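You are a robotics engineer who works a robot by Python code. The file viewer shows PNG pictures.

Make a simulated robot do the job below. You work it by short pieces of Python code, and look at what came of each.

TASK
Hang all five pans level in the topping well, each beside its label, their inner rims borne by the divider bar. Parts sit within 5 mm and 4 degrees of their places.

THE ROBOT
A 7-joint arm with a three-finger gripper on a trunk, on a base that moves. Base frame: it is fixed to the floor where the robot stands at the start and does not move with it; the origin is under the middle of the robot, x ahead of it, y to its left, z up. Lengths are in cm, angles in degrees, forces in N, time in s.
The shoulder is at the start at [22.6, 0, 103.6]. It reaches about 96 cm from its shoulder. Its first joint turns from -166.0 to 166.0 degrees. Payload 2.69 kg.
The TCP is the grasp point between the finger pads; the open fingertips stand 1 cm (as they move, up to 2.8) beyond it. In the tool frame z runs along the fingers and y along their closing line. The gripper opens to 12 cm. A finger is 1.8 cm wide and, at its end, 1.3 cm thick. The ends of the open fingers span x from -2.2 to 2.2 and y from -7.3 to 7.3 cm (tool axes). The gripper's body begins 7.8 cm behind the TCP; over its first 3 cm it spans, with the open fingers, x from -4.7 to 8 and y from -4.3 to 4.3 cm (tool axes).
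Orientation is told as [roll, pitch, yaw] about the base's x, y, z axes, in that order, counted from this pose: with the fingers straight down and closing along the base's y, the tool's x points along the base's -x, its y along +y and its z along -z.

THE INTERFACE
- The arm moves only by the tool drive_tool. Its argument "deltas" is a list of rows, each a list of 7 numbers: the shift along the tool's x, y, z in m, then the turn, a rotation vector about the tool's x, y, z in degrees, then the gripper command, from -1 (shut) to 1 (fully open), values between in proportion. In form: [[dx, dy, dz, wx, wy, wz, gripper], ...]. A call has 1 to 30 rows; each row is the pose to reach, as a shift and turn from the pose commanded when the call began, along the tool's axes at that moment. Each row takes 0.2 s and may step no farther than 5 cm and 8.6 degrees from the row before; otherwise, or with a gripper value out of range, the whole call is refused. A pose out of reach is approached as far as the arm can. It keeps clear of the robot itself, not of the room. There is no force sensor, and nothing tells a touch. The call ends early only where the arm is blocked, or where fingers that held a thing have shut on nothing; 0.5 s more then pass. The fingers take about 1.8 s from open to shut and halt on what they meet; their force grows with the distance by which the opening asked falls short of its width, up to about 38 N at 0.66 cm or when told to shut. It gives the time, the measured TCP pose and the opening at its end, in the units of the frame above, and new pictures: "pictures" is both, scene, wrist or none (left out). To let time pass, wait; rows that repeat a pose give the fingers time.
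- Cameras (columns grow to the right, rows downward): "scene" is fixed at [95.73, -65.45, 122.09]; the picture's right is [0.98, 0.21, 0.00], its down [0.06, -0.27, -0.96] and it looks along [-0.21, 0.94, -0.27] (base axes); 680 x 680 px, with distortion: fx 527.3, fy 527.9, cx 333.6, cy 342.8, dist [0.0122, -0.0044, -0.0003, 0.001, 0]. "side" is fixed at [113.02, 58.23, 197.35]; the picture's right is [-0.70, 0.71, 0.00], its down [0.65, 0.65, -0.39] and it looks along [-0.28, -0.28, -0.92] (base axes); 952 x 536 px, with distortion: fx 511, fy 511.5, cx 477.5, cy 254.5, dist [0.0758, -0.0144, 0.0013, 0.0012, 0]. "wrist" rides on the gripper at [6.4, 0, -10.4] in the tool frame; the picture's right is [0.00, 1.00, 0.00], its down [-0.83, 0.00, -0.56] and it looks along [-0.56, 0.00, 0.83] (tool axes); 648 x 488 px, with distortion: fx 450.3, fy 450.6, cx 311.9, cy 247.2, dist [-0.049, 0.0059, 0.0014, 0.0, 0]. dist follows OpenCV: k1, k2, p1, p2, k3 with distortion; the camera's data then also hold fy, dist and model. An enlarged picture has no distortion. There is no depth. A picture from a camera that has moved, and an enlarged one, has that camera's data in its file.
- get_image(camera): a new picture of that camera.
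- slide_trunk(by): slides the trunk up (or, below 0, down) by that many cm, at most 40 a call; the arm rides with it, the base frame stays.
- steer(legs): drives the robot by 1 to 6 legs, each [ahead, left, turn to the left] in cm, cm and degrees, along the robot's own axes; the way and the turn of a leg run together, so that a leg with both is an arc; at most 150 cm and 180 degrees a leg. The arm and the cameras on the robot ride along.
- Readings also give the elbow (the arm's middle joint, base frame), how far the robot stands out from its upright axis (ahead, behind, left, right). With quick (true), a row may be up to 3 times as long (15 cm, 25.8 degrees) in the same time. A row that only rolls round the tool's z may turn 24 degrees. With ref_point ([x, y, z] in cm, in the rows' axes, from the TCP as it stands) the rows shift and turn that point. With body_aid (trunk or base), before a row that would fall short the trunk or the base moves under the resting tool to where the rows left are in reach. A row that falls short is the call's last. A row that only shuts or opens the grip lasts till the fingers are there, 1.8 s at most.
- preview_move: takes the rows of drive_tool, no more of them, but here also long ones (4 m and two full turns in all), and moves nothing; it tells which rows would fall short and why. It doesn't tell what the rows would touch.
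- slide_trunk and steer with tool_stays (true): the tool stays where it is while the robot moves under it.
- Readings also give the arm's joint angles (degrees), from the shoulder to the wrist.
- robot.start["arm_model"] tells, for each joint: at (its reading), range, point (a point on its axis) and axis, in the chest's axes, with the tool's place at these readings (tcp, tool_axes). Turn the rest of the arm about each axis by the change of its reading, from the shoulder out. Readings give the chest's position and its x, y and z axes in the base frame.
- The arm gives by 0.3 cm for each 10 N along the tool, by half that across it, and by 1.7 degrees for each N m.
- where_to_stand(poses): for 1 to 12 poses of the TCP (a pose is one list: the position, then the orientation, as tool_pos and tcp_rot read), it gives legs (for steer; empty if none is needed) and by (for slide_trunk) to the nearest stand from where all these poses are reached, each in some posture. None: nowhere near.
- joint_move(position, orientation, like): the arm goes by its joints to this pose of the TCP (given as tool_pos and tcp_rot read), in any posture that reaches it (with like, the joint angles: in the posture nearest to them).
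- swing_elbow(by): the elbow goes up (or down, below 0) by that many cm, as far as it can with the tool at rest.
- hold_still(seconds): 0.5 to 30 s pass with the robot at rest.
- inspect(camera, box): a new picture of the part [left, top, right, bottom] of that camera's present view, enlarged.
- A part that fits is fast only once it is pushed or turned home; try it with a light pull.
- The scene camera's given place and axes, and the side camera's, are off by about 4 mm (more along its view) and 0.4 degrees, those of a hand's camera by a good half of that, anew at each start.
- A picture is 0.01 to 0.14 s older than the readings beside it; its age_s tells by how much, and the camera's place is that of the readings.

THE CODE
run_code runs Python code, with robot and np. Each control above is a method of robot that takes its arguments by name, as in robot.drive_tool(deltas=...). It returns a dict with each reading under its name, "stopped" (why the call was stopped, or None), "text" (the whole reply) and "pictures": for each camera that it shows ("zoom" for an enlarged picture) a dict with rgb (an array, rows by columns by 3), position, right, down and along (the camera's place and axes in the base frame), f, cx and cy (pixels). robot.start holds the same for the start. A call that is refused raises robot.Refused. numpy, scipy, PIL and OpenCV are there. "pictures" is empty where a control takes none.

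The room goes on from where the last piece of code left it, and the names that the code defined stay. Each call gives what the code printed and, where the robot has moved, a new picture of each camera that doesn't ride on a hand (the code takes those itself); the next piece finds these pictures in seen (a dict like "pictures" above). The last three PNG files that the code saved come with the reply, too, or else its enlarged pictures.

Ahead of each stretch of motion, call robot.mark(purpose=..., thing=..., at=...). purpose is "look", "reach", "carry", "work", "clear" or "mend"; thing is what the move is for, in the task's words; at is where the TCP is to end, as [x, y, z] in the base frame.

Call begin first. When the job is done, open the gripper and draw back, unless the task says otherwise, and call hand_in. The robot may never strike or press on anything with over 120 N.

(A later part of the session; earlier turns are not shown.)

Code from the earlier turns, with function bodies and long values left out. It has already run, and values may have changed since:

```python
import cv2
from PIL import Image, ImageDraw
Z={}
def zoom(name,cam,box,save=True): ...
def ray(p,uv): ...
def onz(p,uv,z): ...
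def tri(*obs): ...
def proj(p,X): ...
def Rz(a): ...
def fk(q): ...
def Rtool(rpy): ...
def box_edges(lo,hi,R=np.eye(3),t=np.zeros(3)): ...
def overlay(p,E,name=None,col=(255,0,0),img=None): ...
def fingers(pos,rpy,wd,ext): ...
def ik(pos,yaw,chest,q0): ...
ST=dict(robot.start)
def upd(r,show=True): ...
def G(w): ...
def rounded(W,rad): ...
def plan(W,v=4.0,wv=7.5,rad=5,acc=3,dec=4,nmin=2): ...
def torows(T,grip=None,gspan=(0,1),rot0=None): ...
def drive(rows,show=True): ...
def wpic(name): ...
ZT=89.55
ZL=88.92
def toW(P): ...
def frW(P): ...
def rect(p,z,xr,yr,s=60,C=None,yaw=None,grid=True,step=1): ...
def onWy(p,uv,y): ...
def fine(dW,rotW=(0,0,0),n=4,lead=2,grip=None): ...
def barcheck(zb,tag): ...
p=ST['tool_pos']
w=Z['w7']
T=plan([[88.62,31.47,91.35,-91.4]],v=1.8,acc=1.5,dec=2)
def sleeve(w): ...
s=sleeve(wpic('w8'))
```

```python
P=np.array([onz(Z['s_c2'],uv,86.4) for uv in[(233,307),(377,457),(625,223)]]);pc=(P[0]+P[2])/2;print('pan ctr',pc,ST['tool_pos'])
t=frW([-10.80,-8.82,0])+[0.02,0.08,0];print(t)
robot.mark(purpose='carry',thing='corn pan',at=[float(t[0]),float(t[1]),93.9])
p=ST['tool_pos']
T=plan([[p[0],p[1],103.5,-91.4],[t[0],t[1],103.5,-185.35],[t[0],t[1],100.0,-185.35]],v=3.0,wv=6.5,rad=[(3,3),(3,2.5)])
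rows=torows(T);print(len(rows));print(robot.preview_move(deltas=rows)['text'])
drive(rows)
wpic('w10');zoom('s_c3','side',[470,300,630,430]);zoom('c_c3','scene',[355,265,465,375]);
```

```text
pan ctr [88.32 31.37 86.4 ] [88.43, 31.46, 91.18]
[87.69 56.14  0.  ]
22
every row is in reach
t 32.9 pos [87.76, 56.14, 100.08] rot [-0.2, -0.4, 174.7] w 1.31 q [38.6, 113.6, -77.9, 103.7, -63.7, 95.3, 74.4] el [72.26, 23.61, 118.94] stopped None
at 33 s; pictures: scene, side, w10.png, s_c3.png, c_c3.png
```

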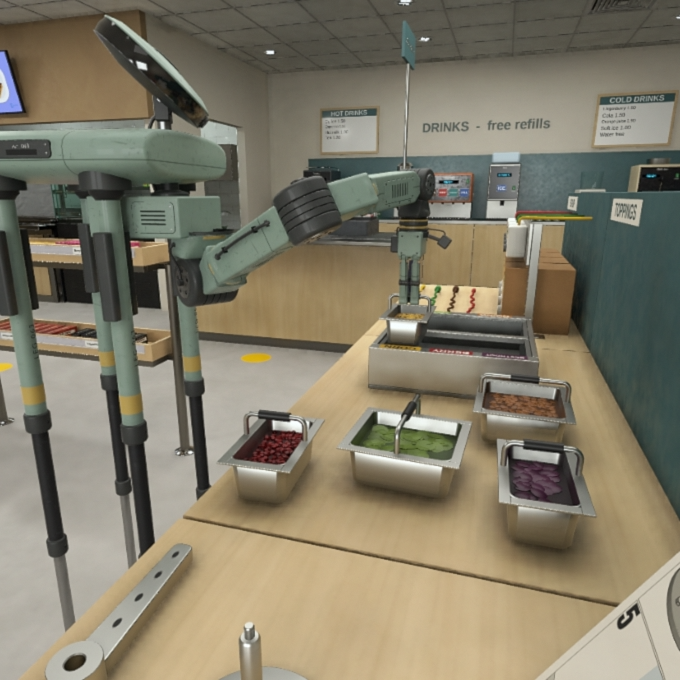

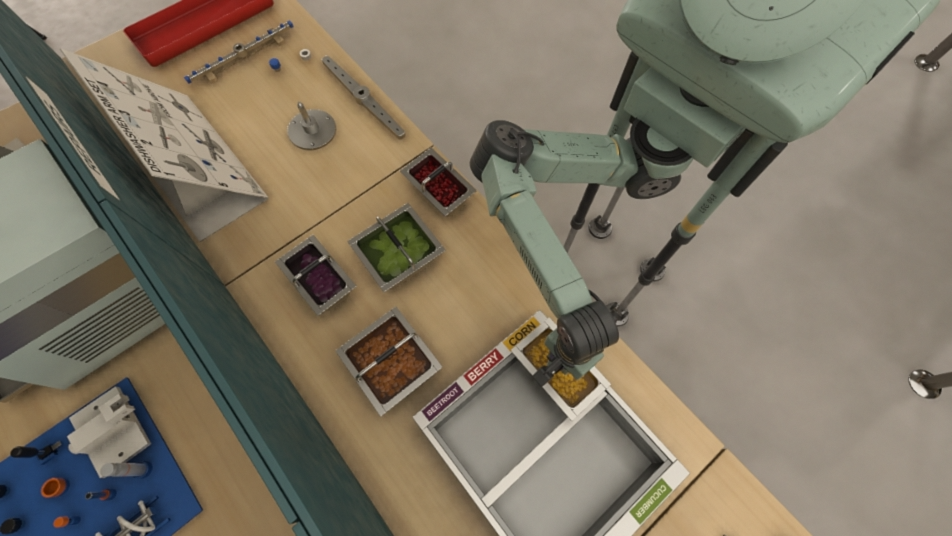

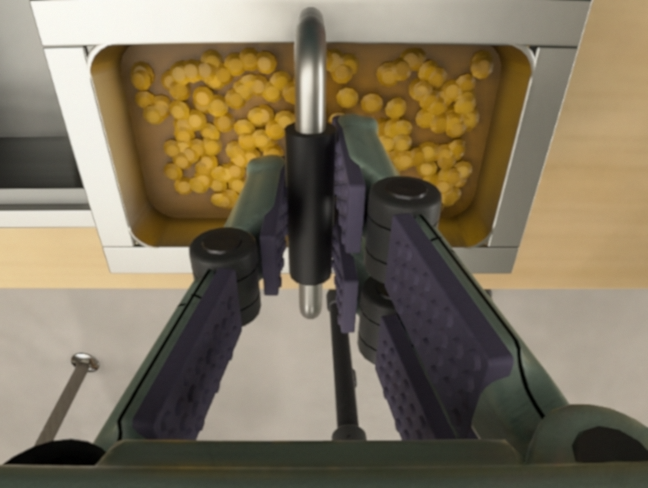

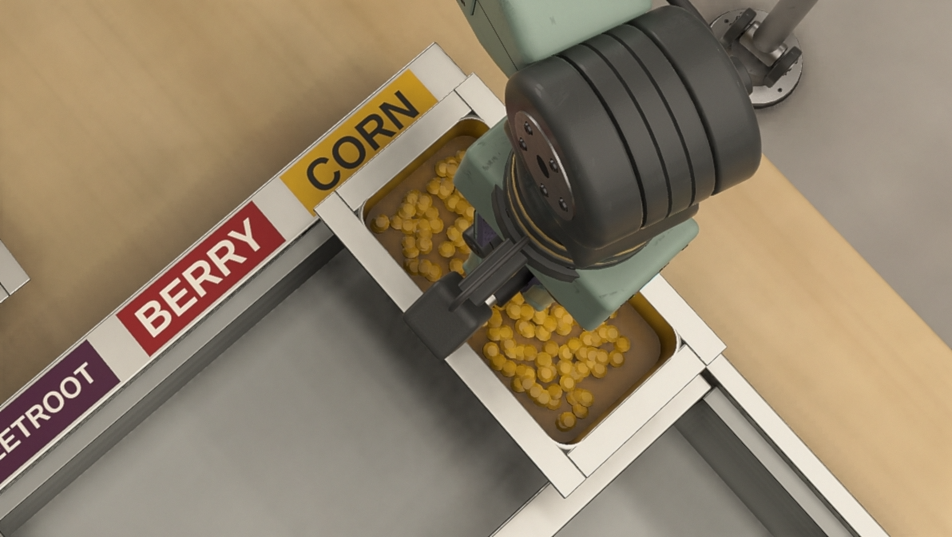

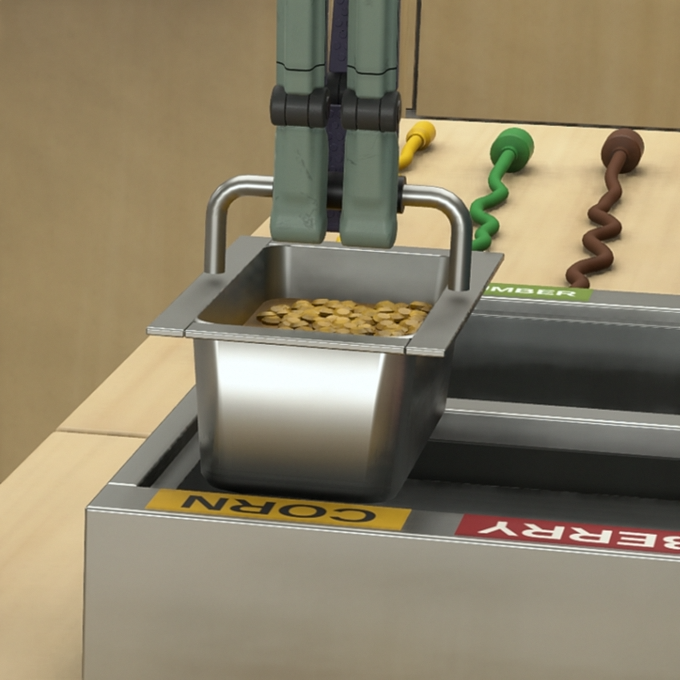

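```python
def sc(p):
    q=dict(p);q['position']=np.array(p['position'])+[0.42,-0.04,-0.14];return q
for a,b in[((472,72),(146,328)),((313,209),(444,351)),((565,498),(504,253)),((726,345),(241,236))]:
    X,e=tri((Z['s_c3'],a),(sc(Z['c_c3']),b));print(toW(X),e)
def corners(p,z,cs,h=1.5,s=100):
    ims=[rect(p,z,(x-h,x+h),(y-h,y+h),s) for x,y in cs]
    return ims
a=corners(Z['s_well1'],ZT,[(-16,-17.5),(16,-17.5)])+corners(Z['s_well2'],ZT,[(-16,17.5)])
b=corners(Z['s_well1'],ZL,[(-16,-17.5),(16,-17.5)])+corners(Z['s_well2'],ZL,[(-16,17.5)])
Image.fromarray(np.vstack([np.hstack(a),np.hstack(b)])).save('o1.png')
```

```text
[-16.04 -17.61  95.39] [0.03, 0.03]
[ -5.47 -17.54  95.31] [0.01, 0.01]
[-5.53 -0.15 95.31] [0.02, 0.02]
[-16.11  -0.24  95.36] [0.02, 0.02]
at 33 s; pictures: o1.png
```

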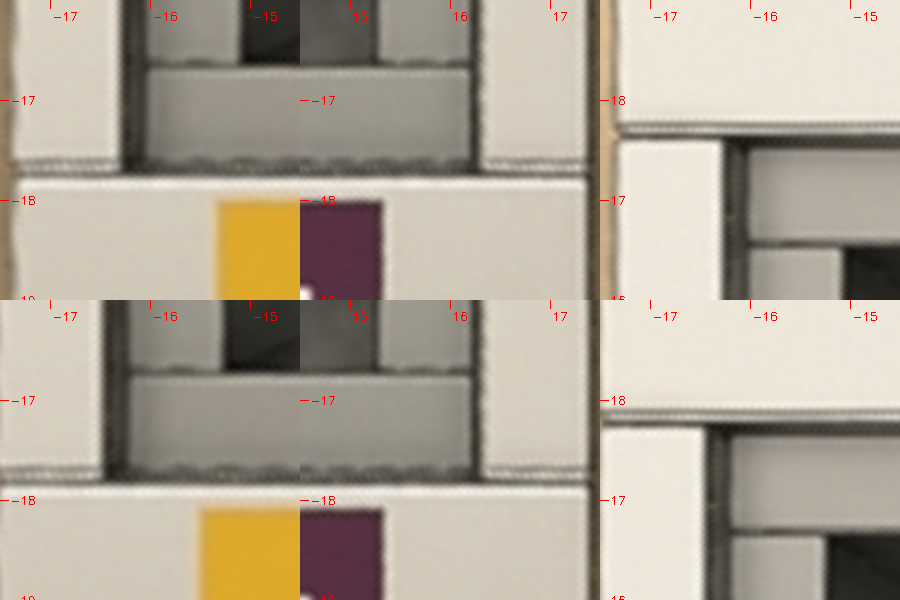

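```python
fine((0.0,0.08,-5.2),(0,-0.25,-0.25),n=6)
def pancheck(tag,c,hw,z,cbox):
    q=proj(robot.start['pictures']['side'],[frW([c[0]+sx*(hw+2),c[1]+sy*10.7,z]) for sx in(-1,1) for sy in(-1,1)])
    cs=[(c[0]+sx*hw,c[1]+sy*8.7) for sy in(1,-1) for sx in(-1,1)];ims=[]
    for i,(x,y) in enumerate(cs):
        u,v=proj(robot.start['pictures']['side'],frW([x,y,z]))[0];v=min(v,536-42)
        p=zoom('s_%s%d'%(tag,i),'side',[int(u-73),int(v-41),int(u+73),int(v+41)],0)
        im=rect(p,z,(x-2,x+2),(y-2,y+2),100)
        for a,b in[((200,0),(200,60)),((200,340),(200,399)),((0,200),(60,200)),((340,200),(399,200))]:cv2.line(im,a,b,(0,255,0),1)
        im[200,200]=(255,0,0);im[:,-1]=255;im[-1]=255;ims.append(im)
    wpic('w_'+tag);zoom('c_'+tag,'scene',cbox)
    Image.fromarray(np.vstack([np.hstack(ims[:2]),np.hstack(ims[2:])])).save('o1.png')
pancheck('corn1',(-10.76,-8.8),5.3,90.14,[355,285,465,395])
```

```text
t 34.4 pos [87.92, 56.29, 94.87] rot [-0.2, -0.1, 174.3] w 1.31 q [38.9, 110.5, -82.5, 107.9, -68.1, 90.4, 76.3] el [72.77, 22.91, 116.74] stopped None
at 34 s; pictures: scene, side, w_corn1.png, c_corn1.png, o1.png
```

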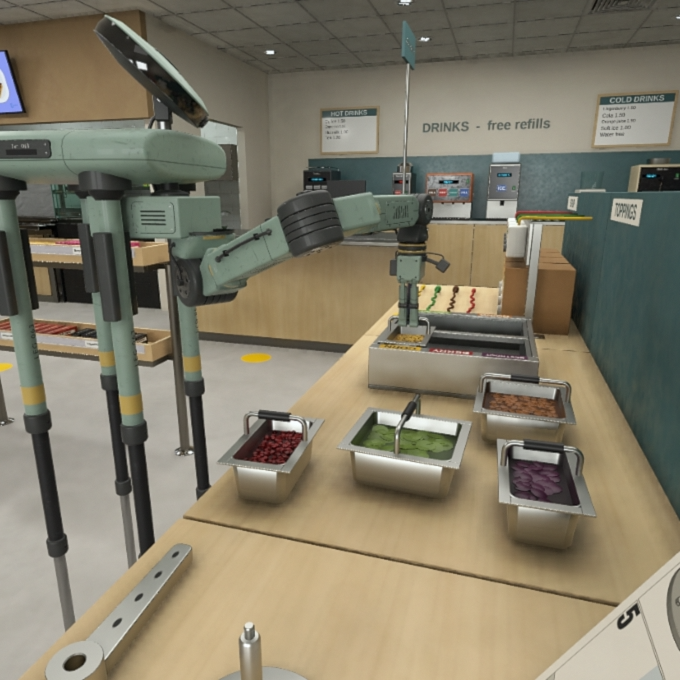

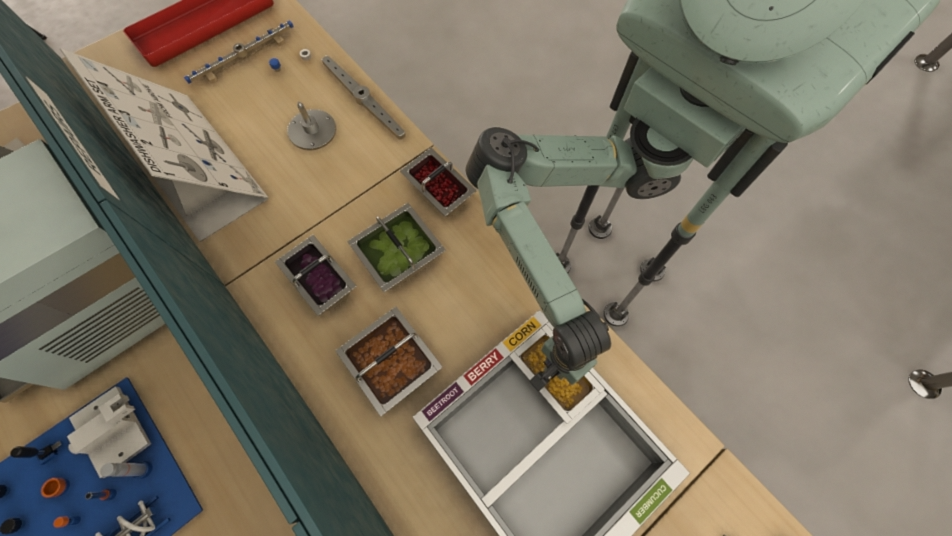

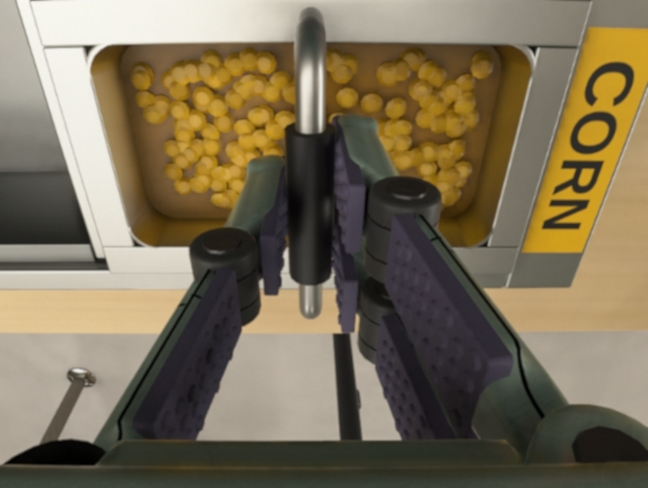

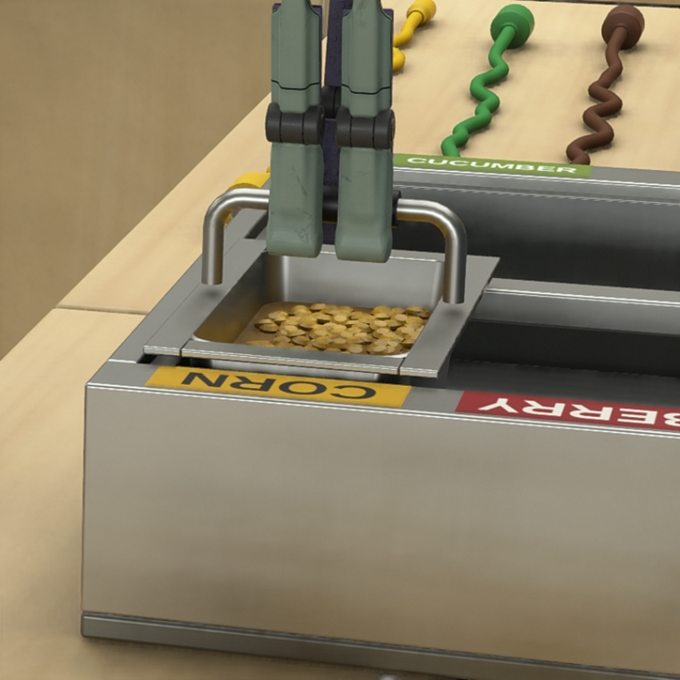

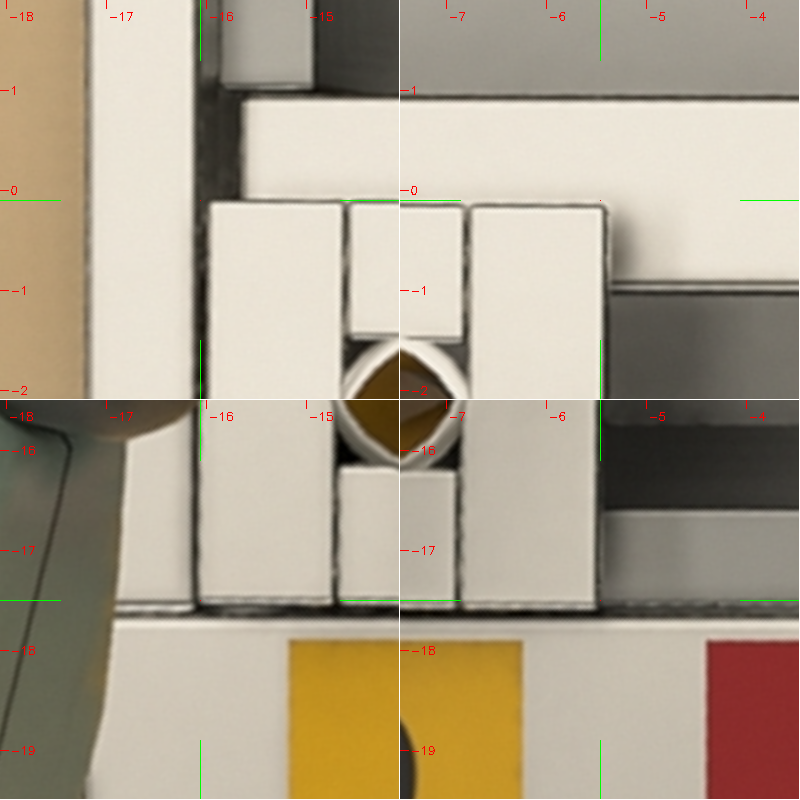

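```python
fine((0.0,0.04,-1.12),(0,0,0.2),n=4)
pancheck('corn2',(-10.76,-8.8),5.3,89.1,[355,285,465,395])
```

```text
t 35.5 pos [87.72, 56.26, 93.96] rot [-0.2, 0.0, 174.3] w 1.31 q [38.7, 110.0, -83.3, 108.5, -68.9, 89.6, 76.7] el [73.06, 23.14, 116.44] stopped None
at 36 s; pictures: scene, side, w_corn2.png, c_corn2.png, o1.png
```

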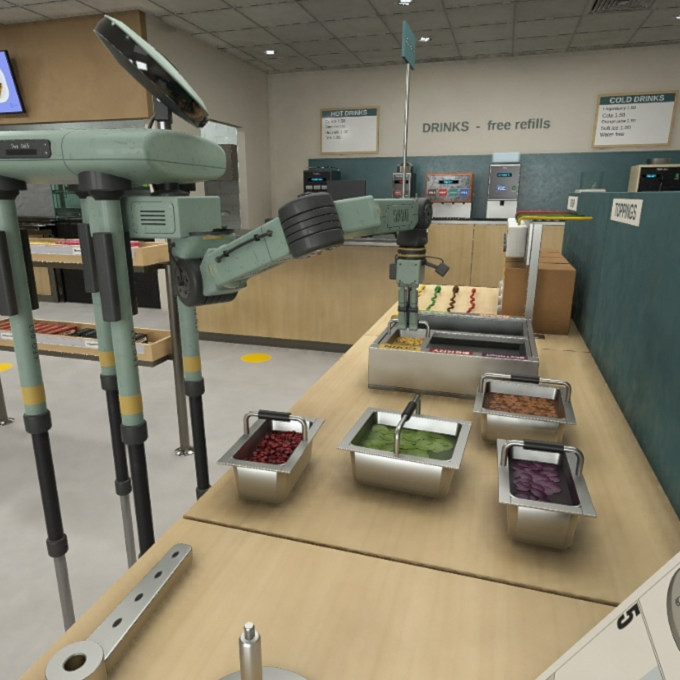

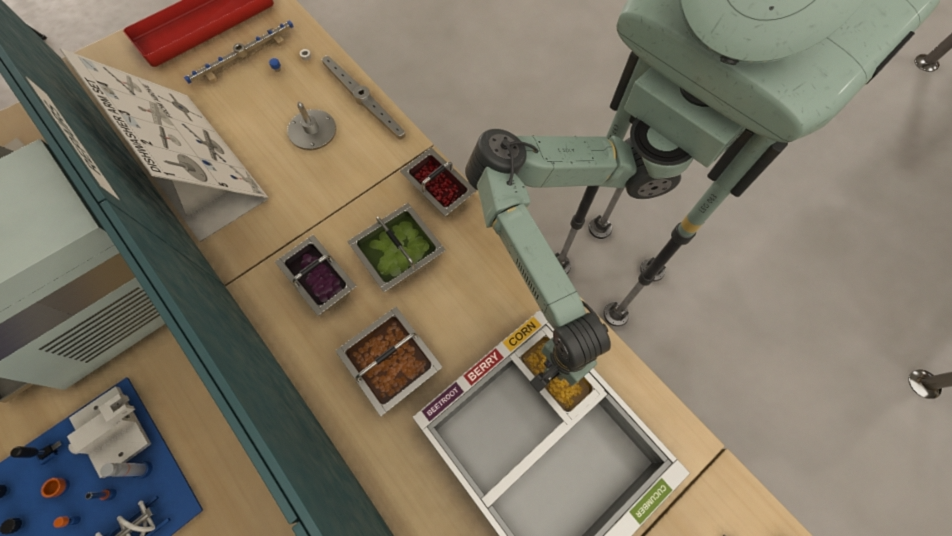

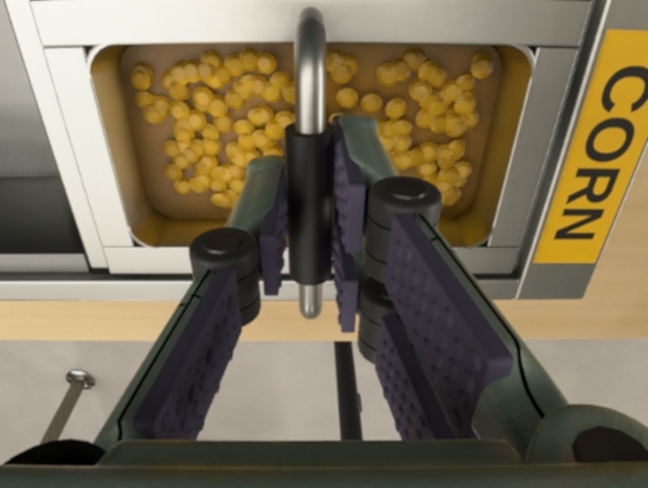

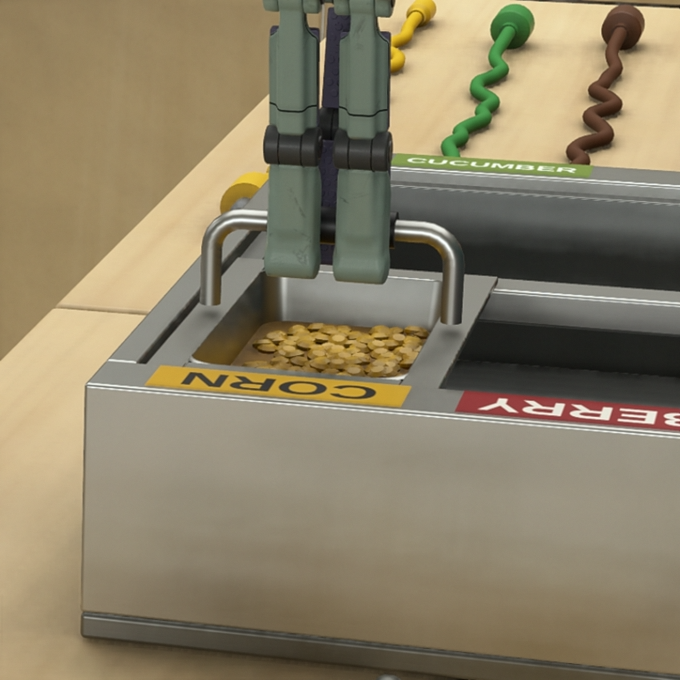

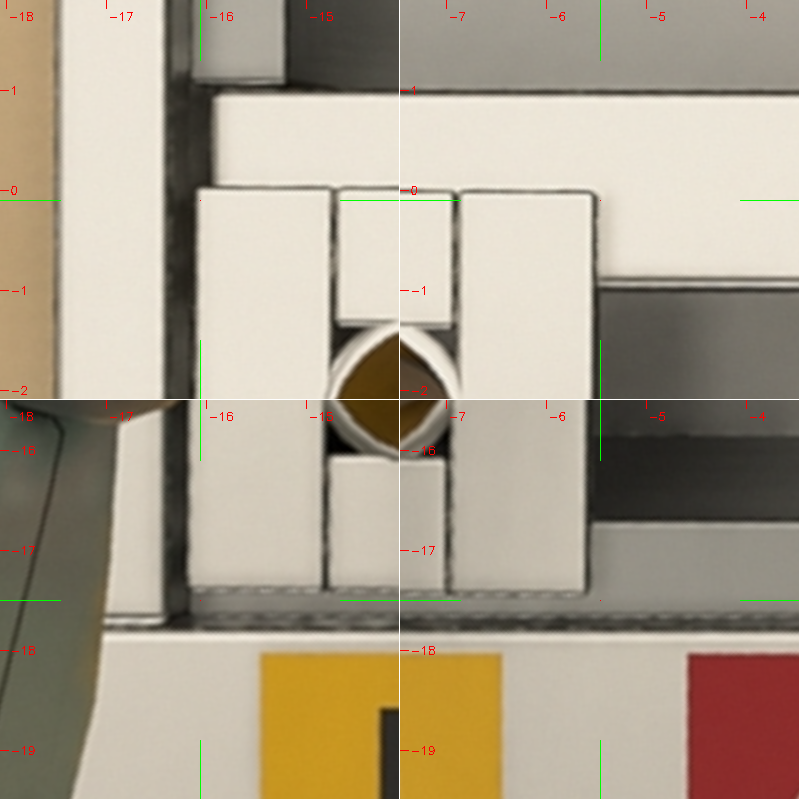

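```python
fine((0.0,-0.14,0.08),(0,0,0.1),n=2)
p=ST['tool_pos']
robot.mark(purpose='clear',thing='corn pan',at=[p[0],p[1],99.5])
drive([[0,0,0,0,0,0,G(4.8)]])
robot.mark(purpose='reach',thing='berry pan',at=[71.92,3.72,91.3])
T=plan([[p[0],p[1],99.5,-185.5],[71.92,3.72,98,-183.0],[71.92,3.72,94.8,-183.0]],v=4.5,wv=8.2,rad=[(3,5),(5,3)])
rows=torows(T);print(len(rows));print(robot.preview_move(deltas=rows)['text'])
drive(rows)
pancheck('corn3',(-10.76,-8.8),5.3,89.2,[355,285,465,395])
```

```text
t 36.0 pos [87.73, 56.22, 93.95] rot [-0.2, 0.0, 174.4] w 1.31 q [38.8, 110.0, -83.3, 108.5, -68.9, 89.6, 76.6] el [73.06, 23.14, 116.44] stopped None
t 37.0 pos [87.67, 56.09, 93.95] rot [-0.2, 0.0, 174.4] w 4.78 q [38.8, 109.9, -83.4, 108.6, -69.0, 89.5, 76.6] el [73.06, 23.14, 116.44] stopped None
17
every row is in reach
t 40.8 pos [72.21, 3.68, 94.58] rot [-0.1, -0.1, 177.1] w 4.78 q [108.7, 104.1, -78.9, 105.5, -73.2, 96.6, 2.3] el [36.7, 7.48, 112.97] stopped None
at 41 s; pictures: scene, side, w_corn3.png, c_corn3.png, o1.png
```

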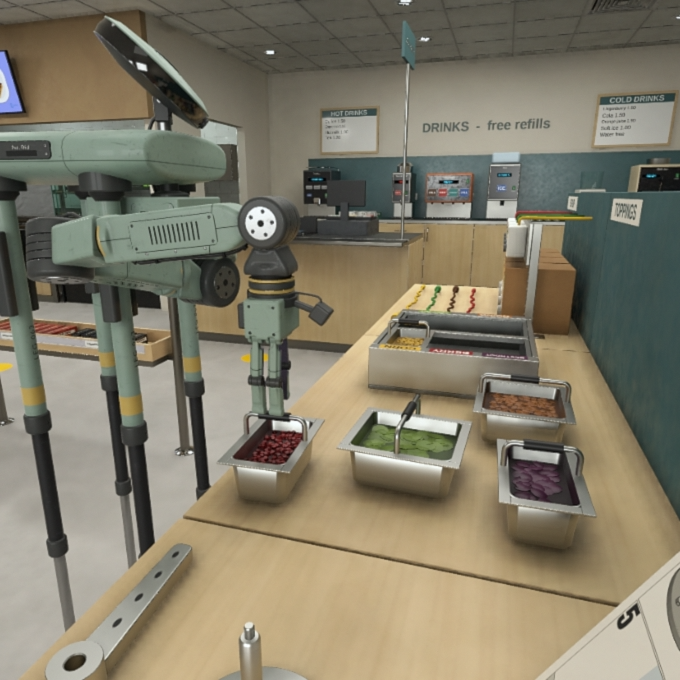

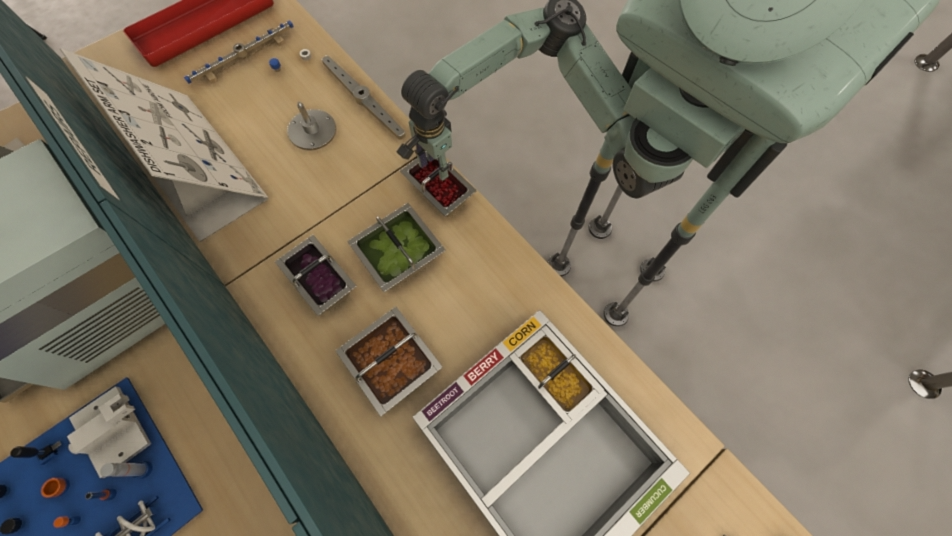

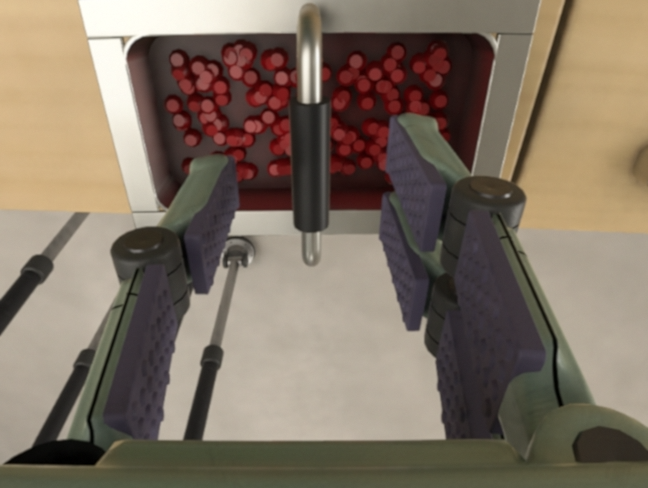

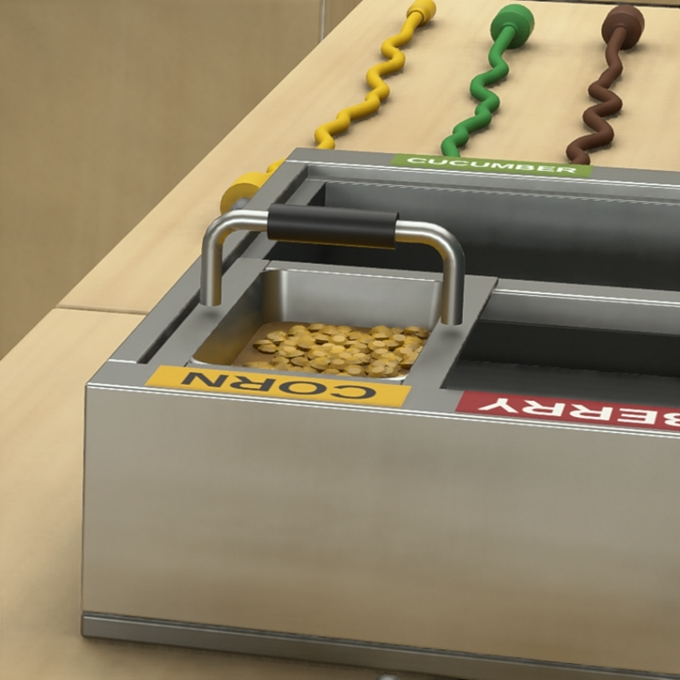

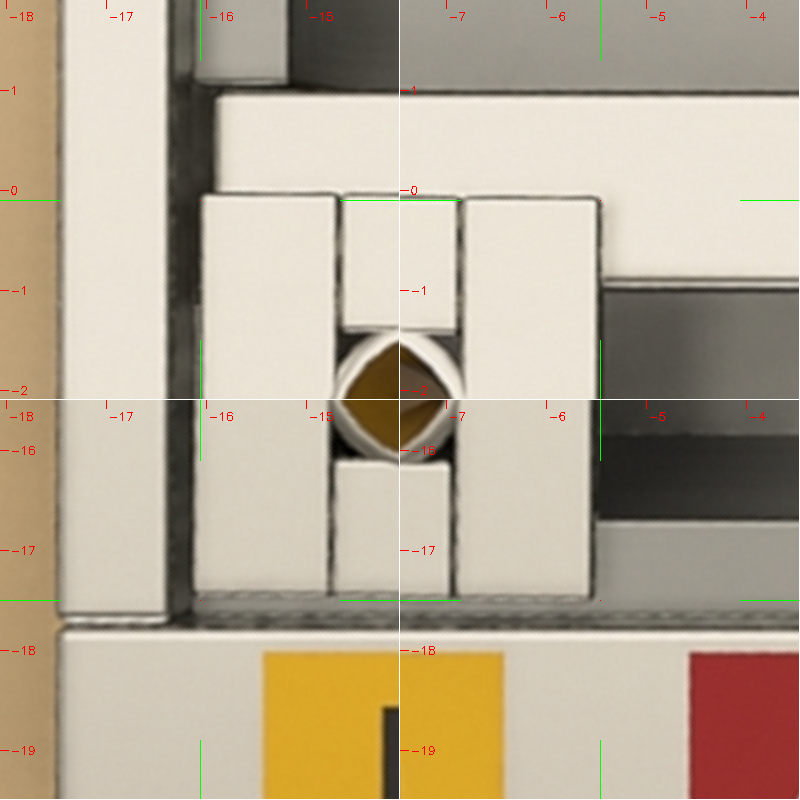

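```python
w=Z['w_corn3']
a,b=[onz(w,uv,90.3) for uv in[(310,104),(311,225)]];print(a,b,(a+b)/2)
print([onz(w,uv,86.4) for uv in[(87,38),(533,33),(132,212)]])
def grasp(x,y,yaw,tag):
    T=plan([[x,y,91.3,yaw]],v=1.8,acc=1.5,dec=2);drive(torows(T))
    s=sleeve(wpic('w_%s_o'%tag));print(s)
    if s is not None and abs(s[0][0]-312)<16 and s[1][4]>4500 and abs(ST['tool_pos'][2]-91.3)<.45:
        drive([[0,0,0,0,0,0,-1]]);wpic('w_%s_g'%tag)
grasp(71.95,3.72,-183.0,'berry')
zoom('s_b1','side',[365,135,515,225]);
```

```text
[74.4  3.8 90.3] [69.82  3.98 90.3 ] [72.11  3.89 90.3 ]
[array([76.3 , 12.34, 86.4 ]), array([75.69, -4.8 , 86.4 ]), array([68.6 , 12.57, 86.4 ])]
t 41.8 pos [72.02, 3.59, 91.33] rot [-0.1, -0.1, 177.1] w 4.78 q [109.5, 101.9, -81.6, 107.8, -76.0, 94.2, 2.8] el [36.23, 7.03, 111.59] stopped None
(array([314.81, 187.47]), array([    0,     0,   100,   177, 10309], dtype=int32))
t 43.0 pos [72.02, 3.59, 91.33] rot [-0.1, -0.1, 177.1] w 1.34 q [109.5, 101.9, -81.6, 107.8, -76.0, 94.2, 2.8] el [36.23, 7.03, 111.59] stopped None
at 43 s; pictures: scene, side, w_berry_o.png, w_berry_g.png, s_b1.png
```

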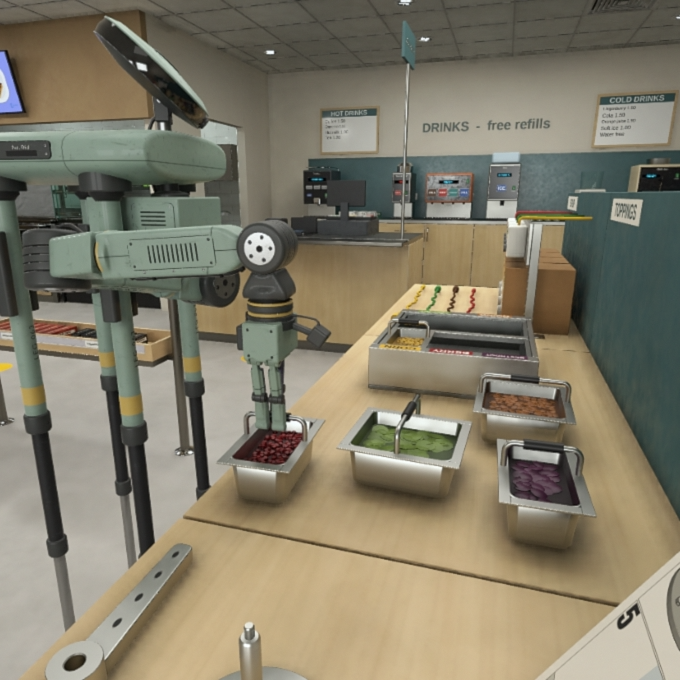

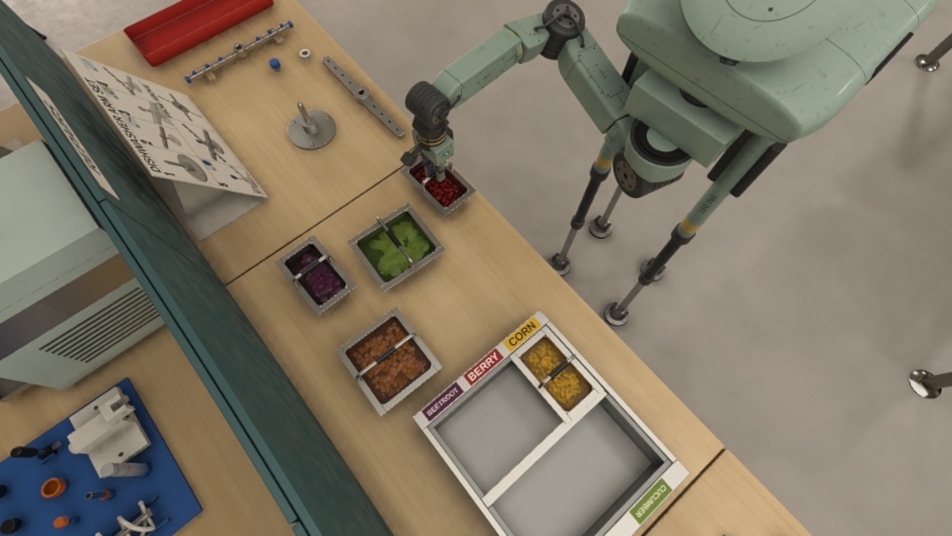

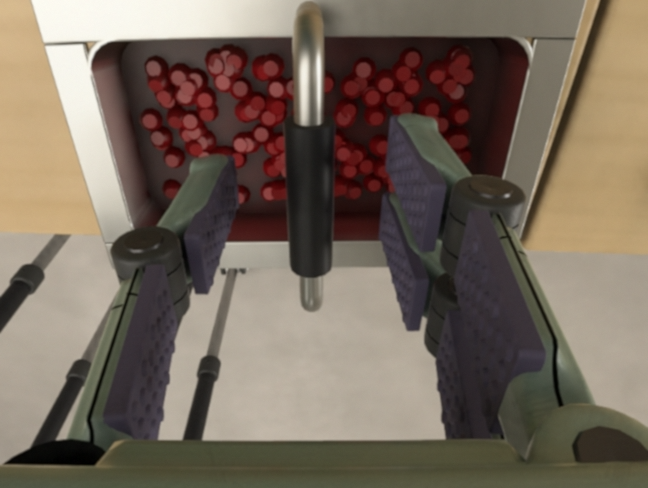

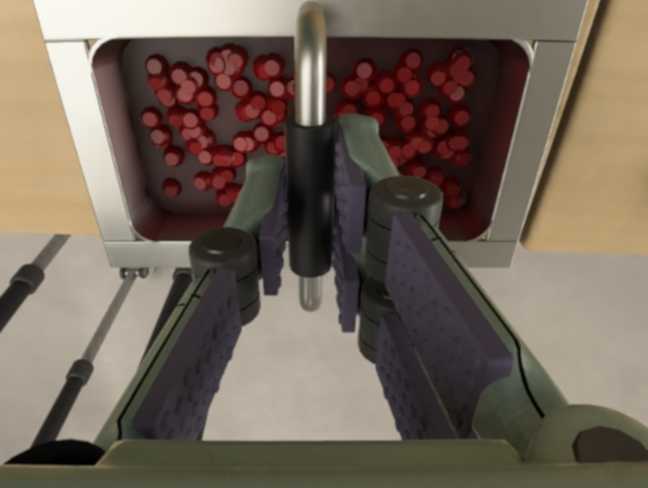

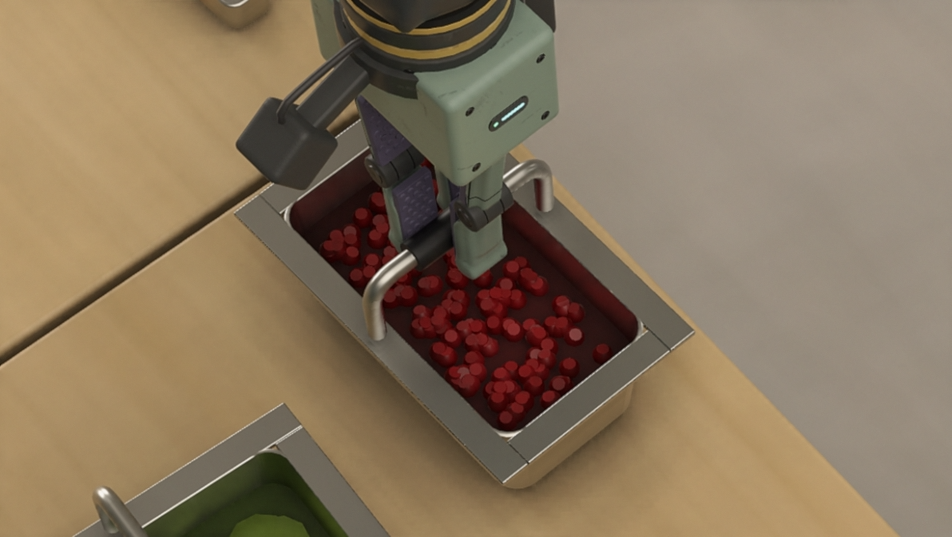

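```python
t=frW([0.0,-8.82,0])+[-0.12,0.08,0];print(t)
robot.mark(purpose='carry',thing='berry pan',at=[float(t[0]),float(t[1]),94.05])
p=ST['tool_pos']
T=plan([[p[0],p[1],104.5,-182.9],[t[0],t[1],108,-185.35],[t[0],t[1],96.0,-185.35]],v=3.8,wv=6.5,rad=[(4,4),(3,4)],dec=5)
rows=torows(T,rot0=[0,0,177.2]);print(len(rows));print(robot.preview_move(deltas=rows)['text'])
drive(rows)
pancheck('berry1',(0.0,-8.8),5.3,ST['tool_pos'][2]-4.88,[400,285,510,395])
```

```text
[98.3  55.13  0.  ]
25
every row is in reach
t 48.5 pos [98.42, 55.26, 96.18] rot [0.1, 0.0, 174.9] w 1.34 q [30.4, 110.0, -87.9, 84.9, -70.3, 93.8, 60.9] el [75.28, 27.25, 116.17] stopped None
at 48 s; pictures: scene, side, w_berry1.png, c_berry1.png, o1.png
```

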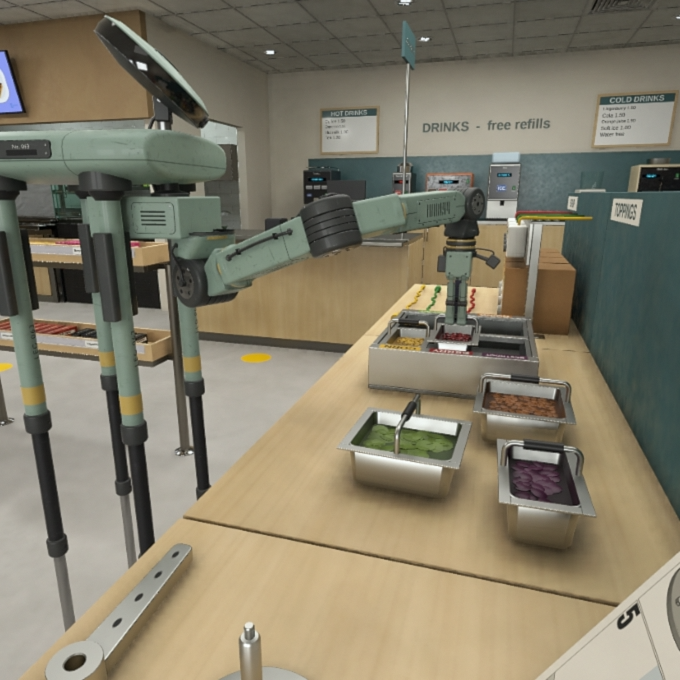

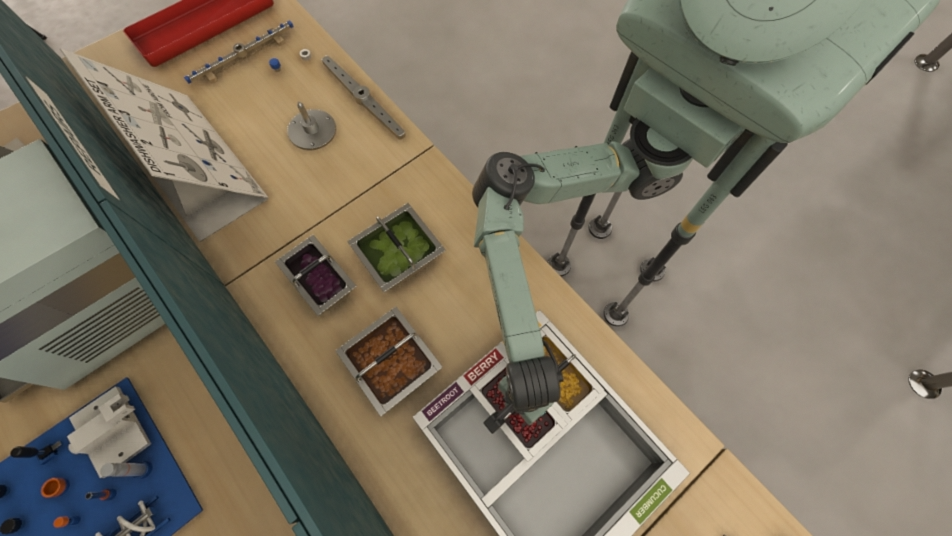

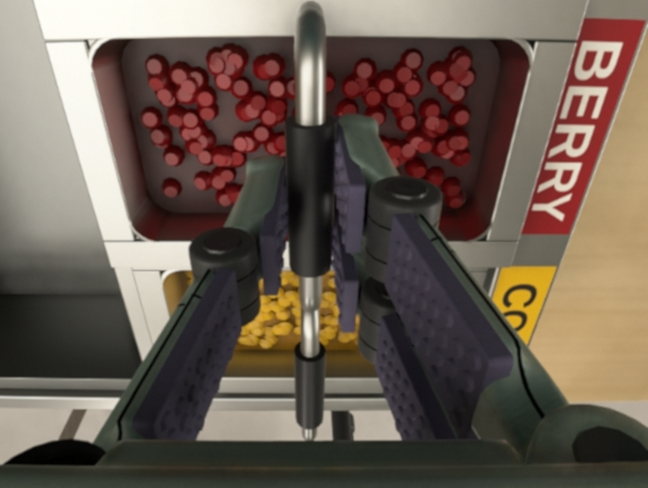

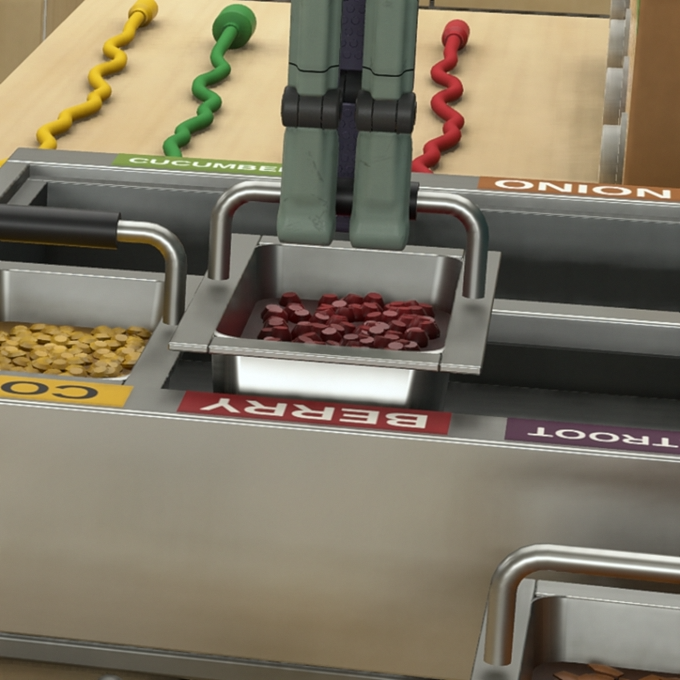

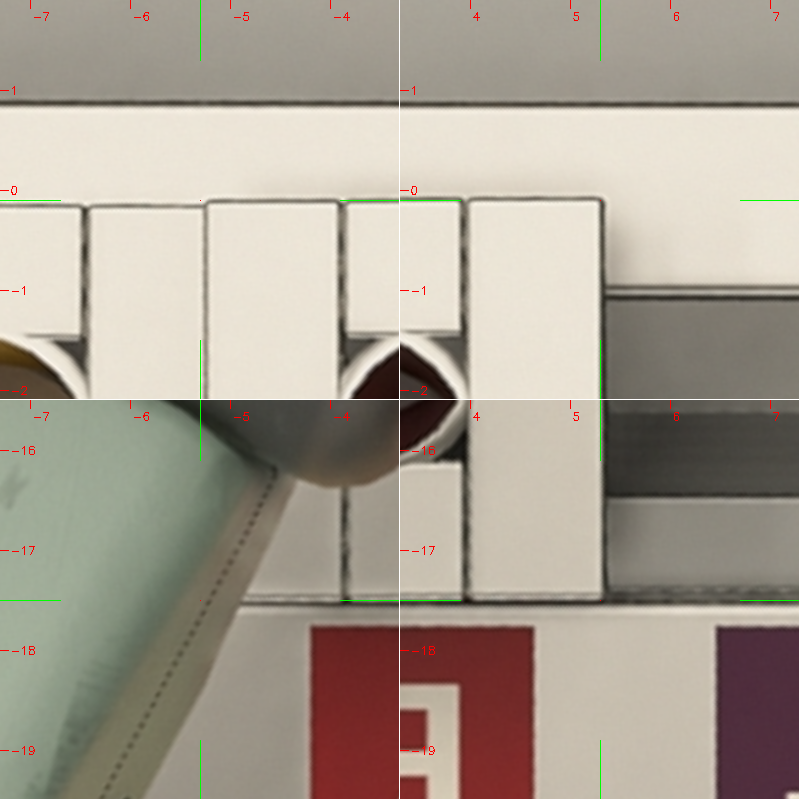

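```python
c=sc(Z['c_berry1']);a,b=onWy(c,(169,343),-17.5),onWy(c,(481,369),-17.5);print(a,b,onWy(c,(502,252),-0.1),'corn seated',onWy(sc(Z['c_corn3']),(498,277),-0.06))
fine((-0.03,-0.02,89.13-(a[2]+b[2])/2),(0,0,0),n=5)
pancheck('berry2',(0.0,-8.8),5.3,89.2,[400,285,510,395])
```

```text
[ -5.16 -17.5   91.15] [  5.46 -17.5   91.12] [ 5.35 -0.1  91.11] corn seated [-5.48 -0.06 89.25]
t 49.6 pos [98.28, 55.19, 94.31] rot [-0.1, -0.1, 174.8] w 1.34 q [30.7, 108.7, -89.0, 86.2, -71.3, 92.1, 61.4] el [75.66, 27.37, 115.22] stopped None
at 50 s; pictures: scene, side, w_berry2.png, c_berry2.png, o1.png
```

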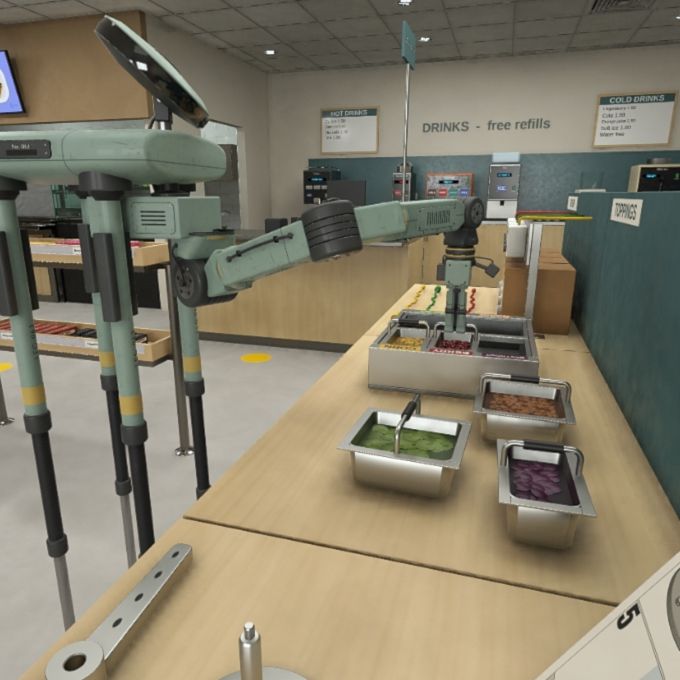

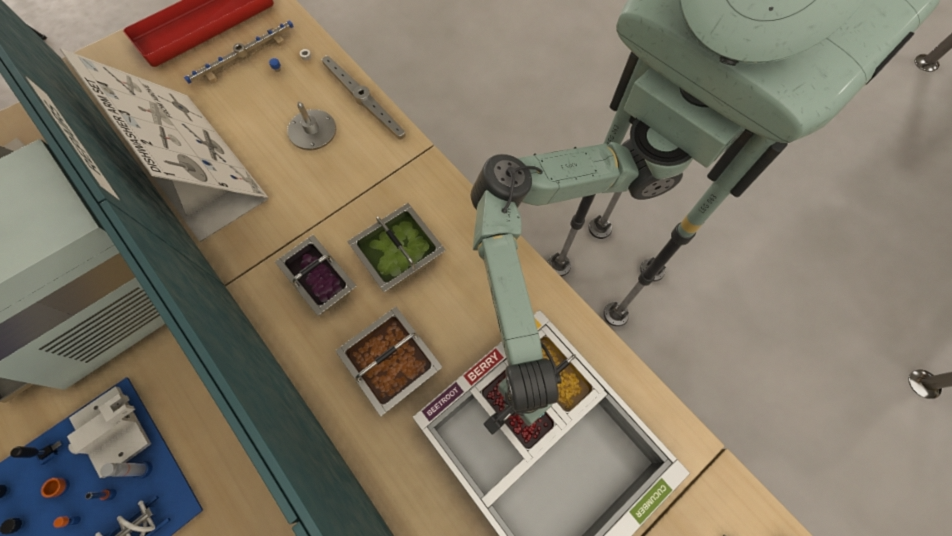

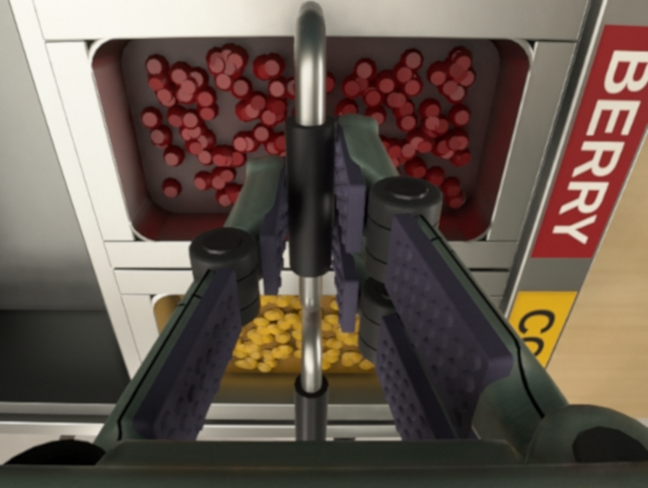

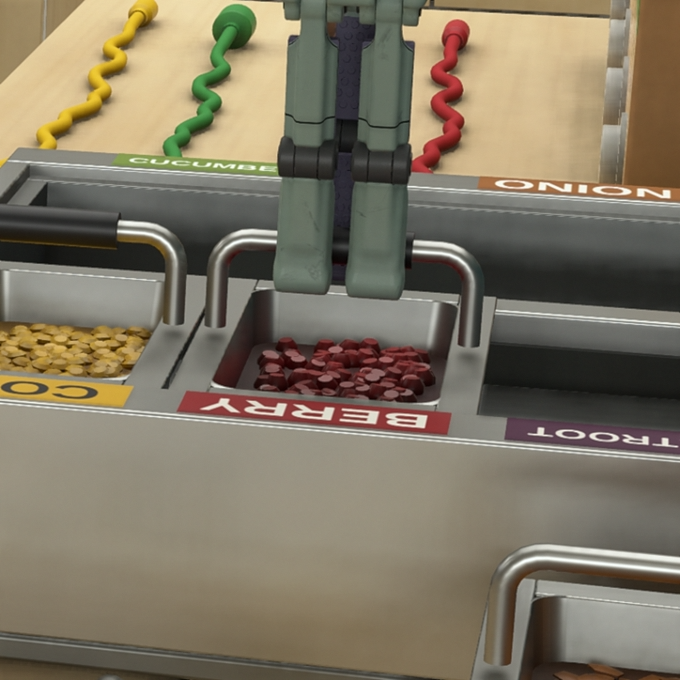

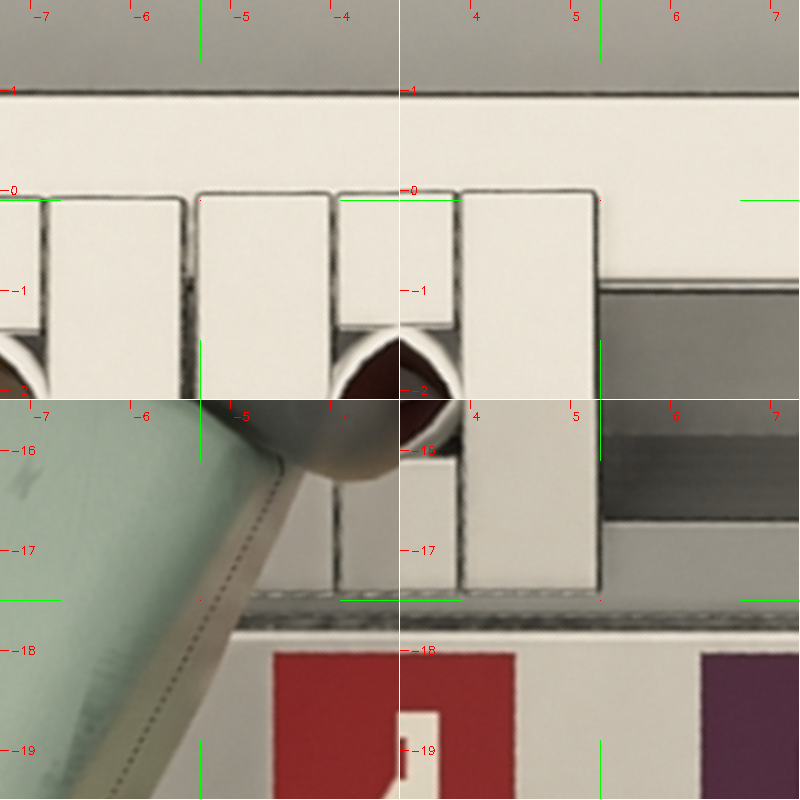

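```python
p=ST['tool_pos']
robot.mark(purpose='clear',thing='berry pan',at=[p[0],p[1],99.5])
drive([[0,0,0,0,0,0,G(4.8)]])
robot.mark(purpose='reach',thing='cucumber pan',at=[91.27,9.62,91.3])
T=plan([[p[0],p[1],100,-185.2],[91.27,9.62,98,-98.1],[91.27,9.62,94.9,-98.1]],v=4.5,wv=8.2,rad=[(2.5,5),(5,3)])
rows=torows(T,rot0=[0,0,174.65]);print(len(rows));print(robot.preview_move(deltas=rows)['text'])
drive(rows)
pancheck('berry3',(0,-8.8),5.3,89.2,[400,285,510,395])
```

```text
t 50.6 pos [98.34, 55.33, 94.23] rot [-0.1, -0.1, 174.8] w 4.81 q [30.8, 108.7, -89.0, 86.4, -71.4, 92.0, 61.6] el [75.64, 27.07, 115.19] stopped None
16
every row is in reach
t 54.3 pos [91.15, 9.53, 94.82] rot [-0.2, 0.1, -98.0] w 4.81 q [77.2, 101.9, -81.5, 83.1, -78.8, 99.9, -73.9] el [55.57, 7.89, 111.48] stopped None
at 54 s; pictures: scene, side, w_berry3.png, c_berry3.png, o1.png
```

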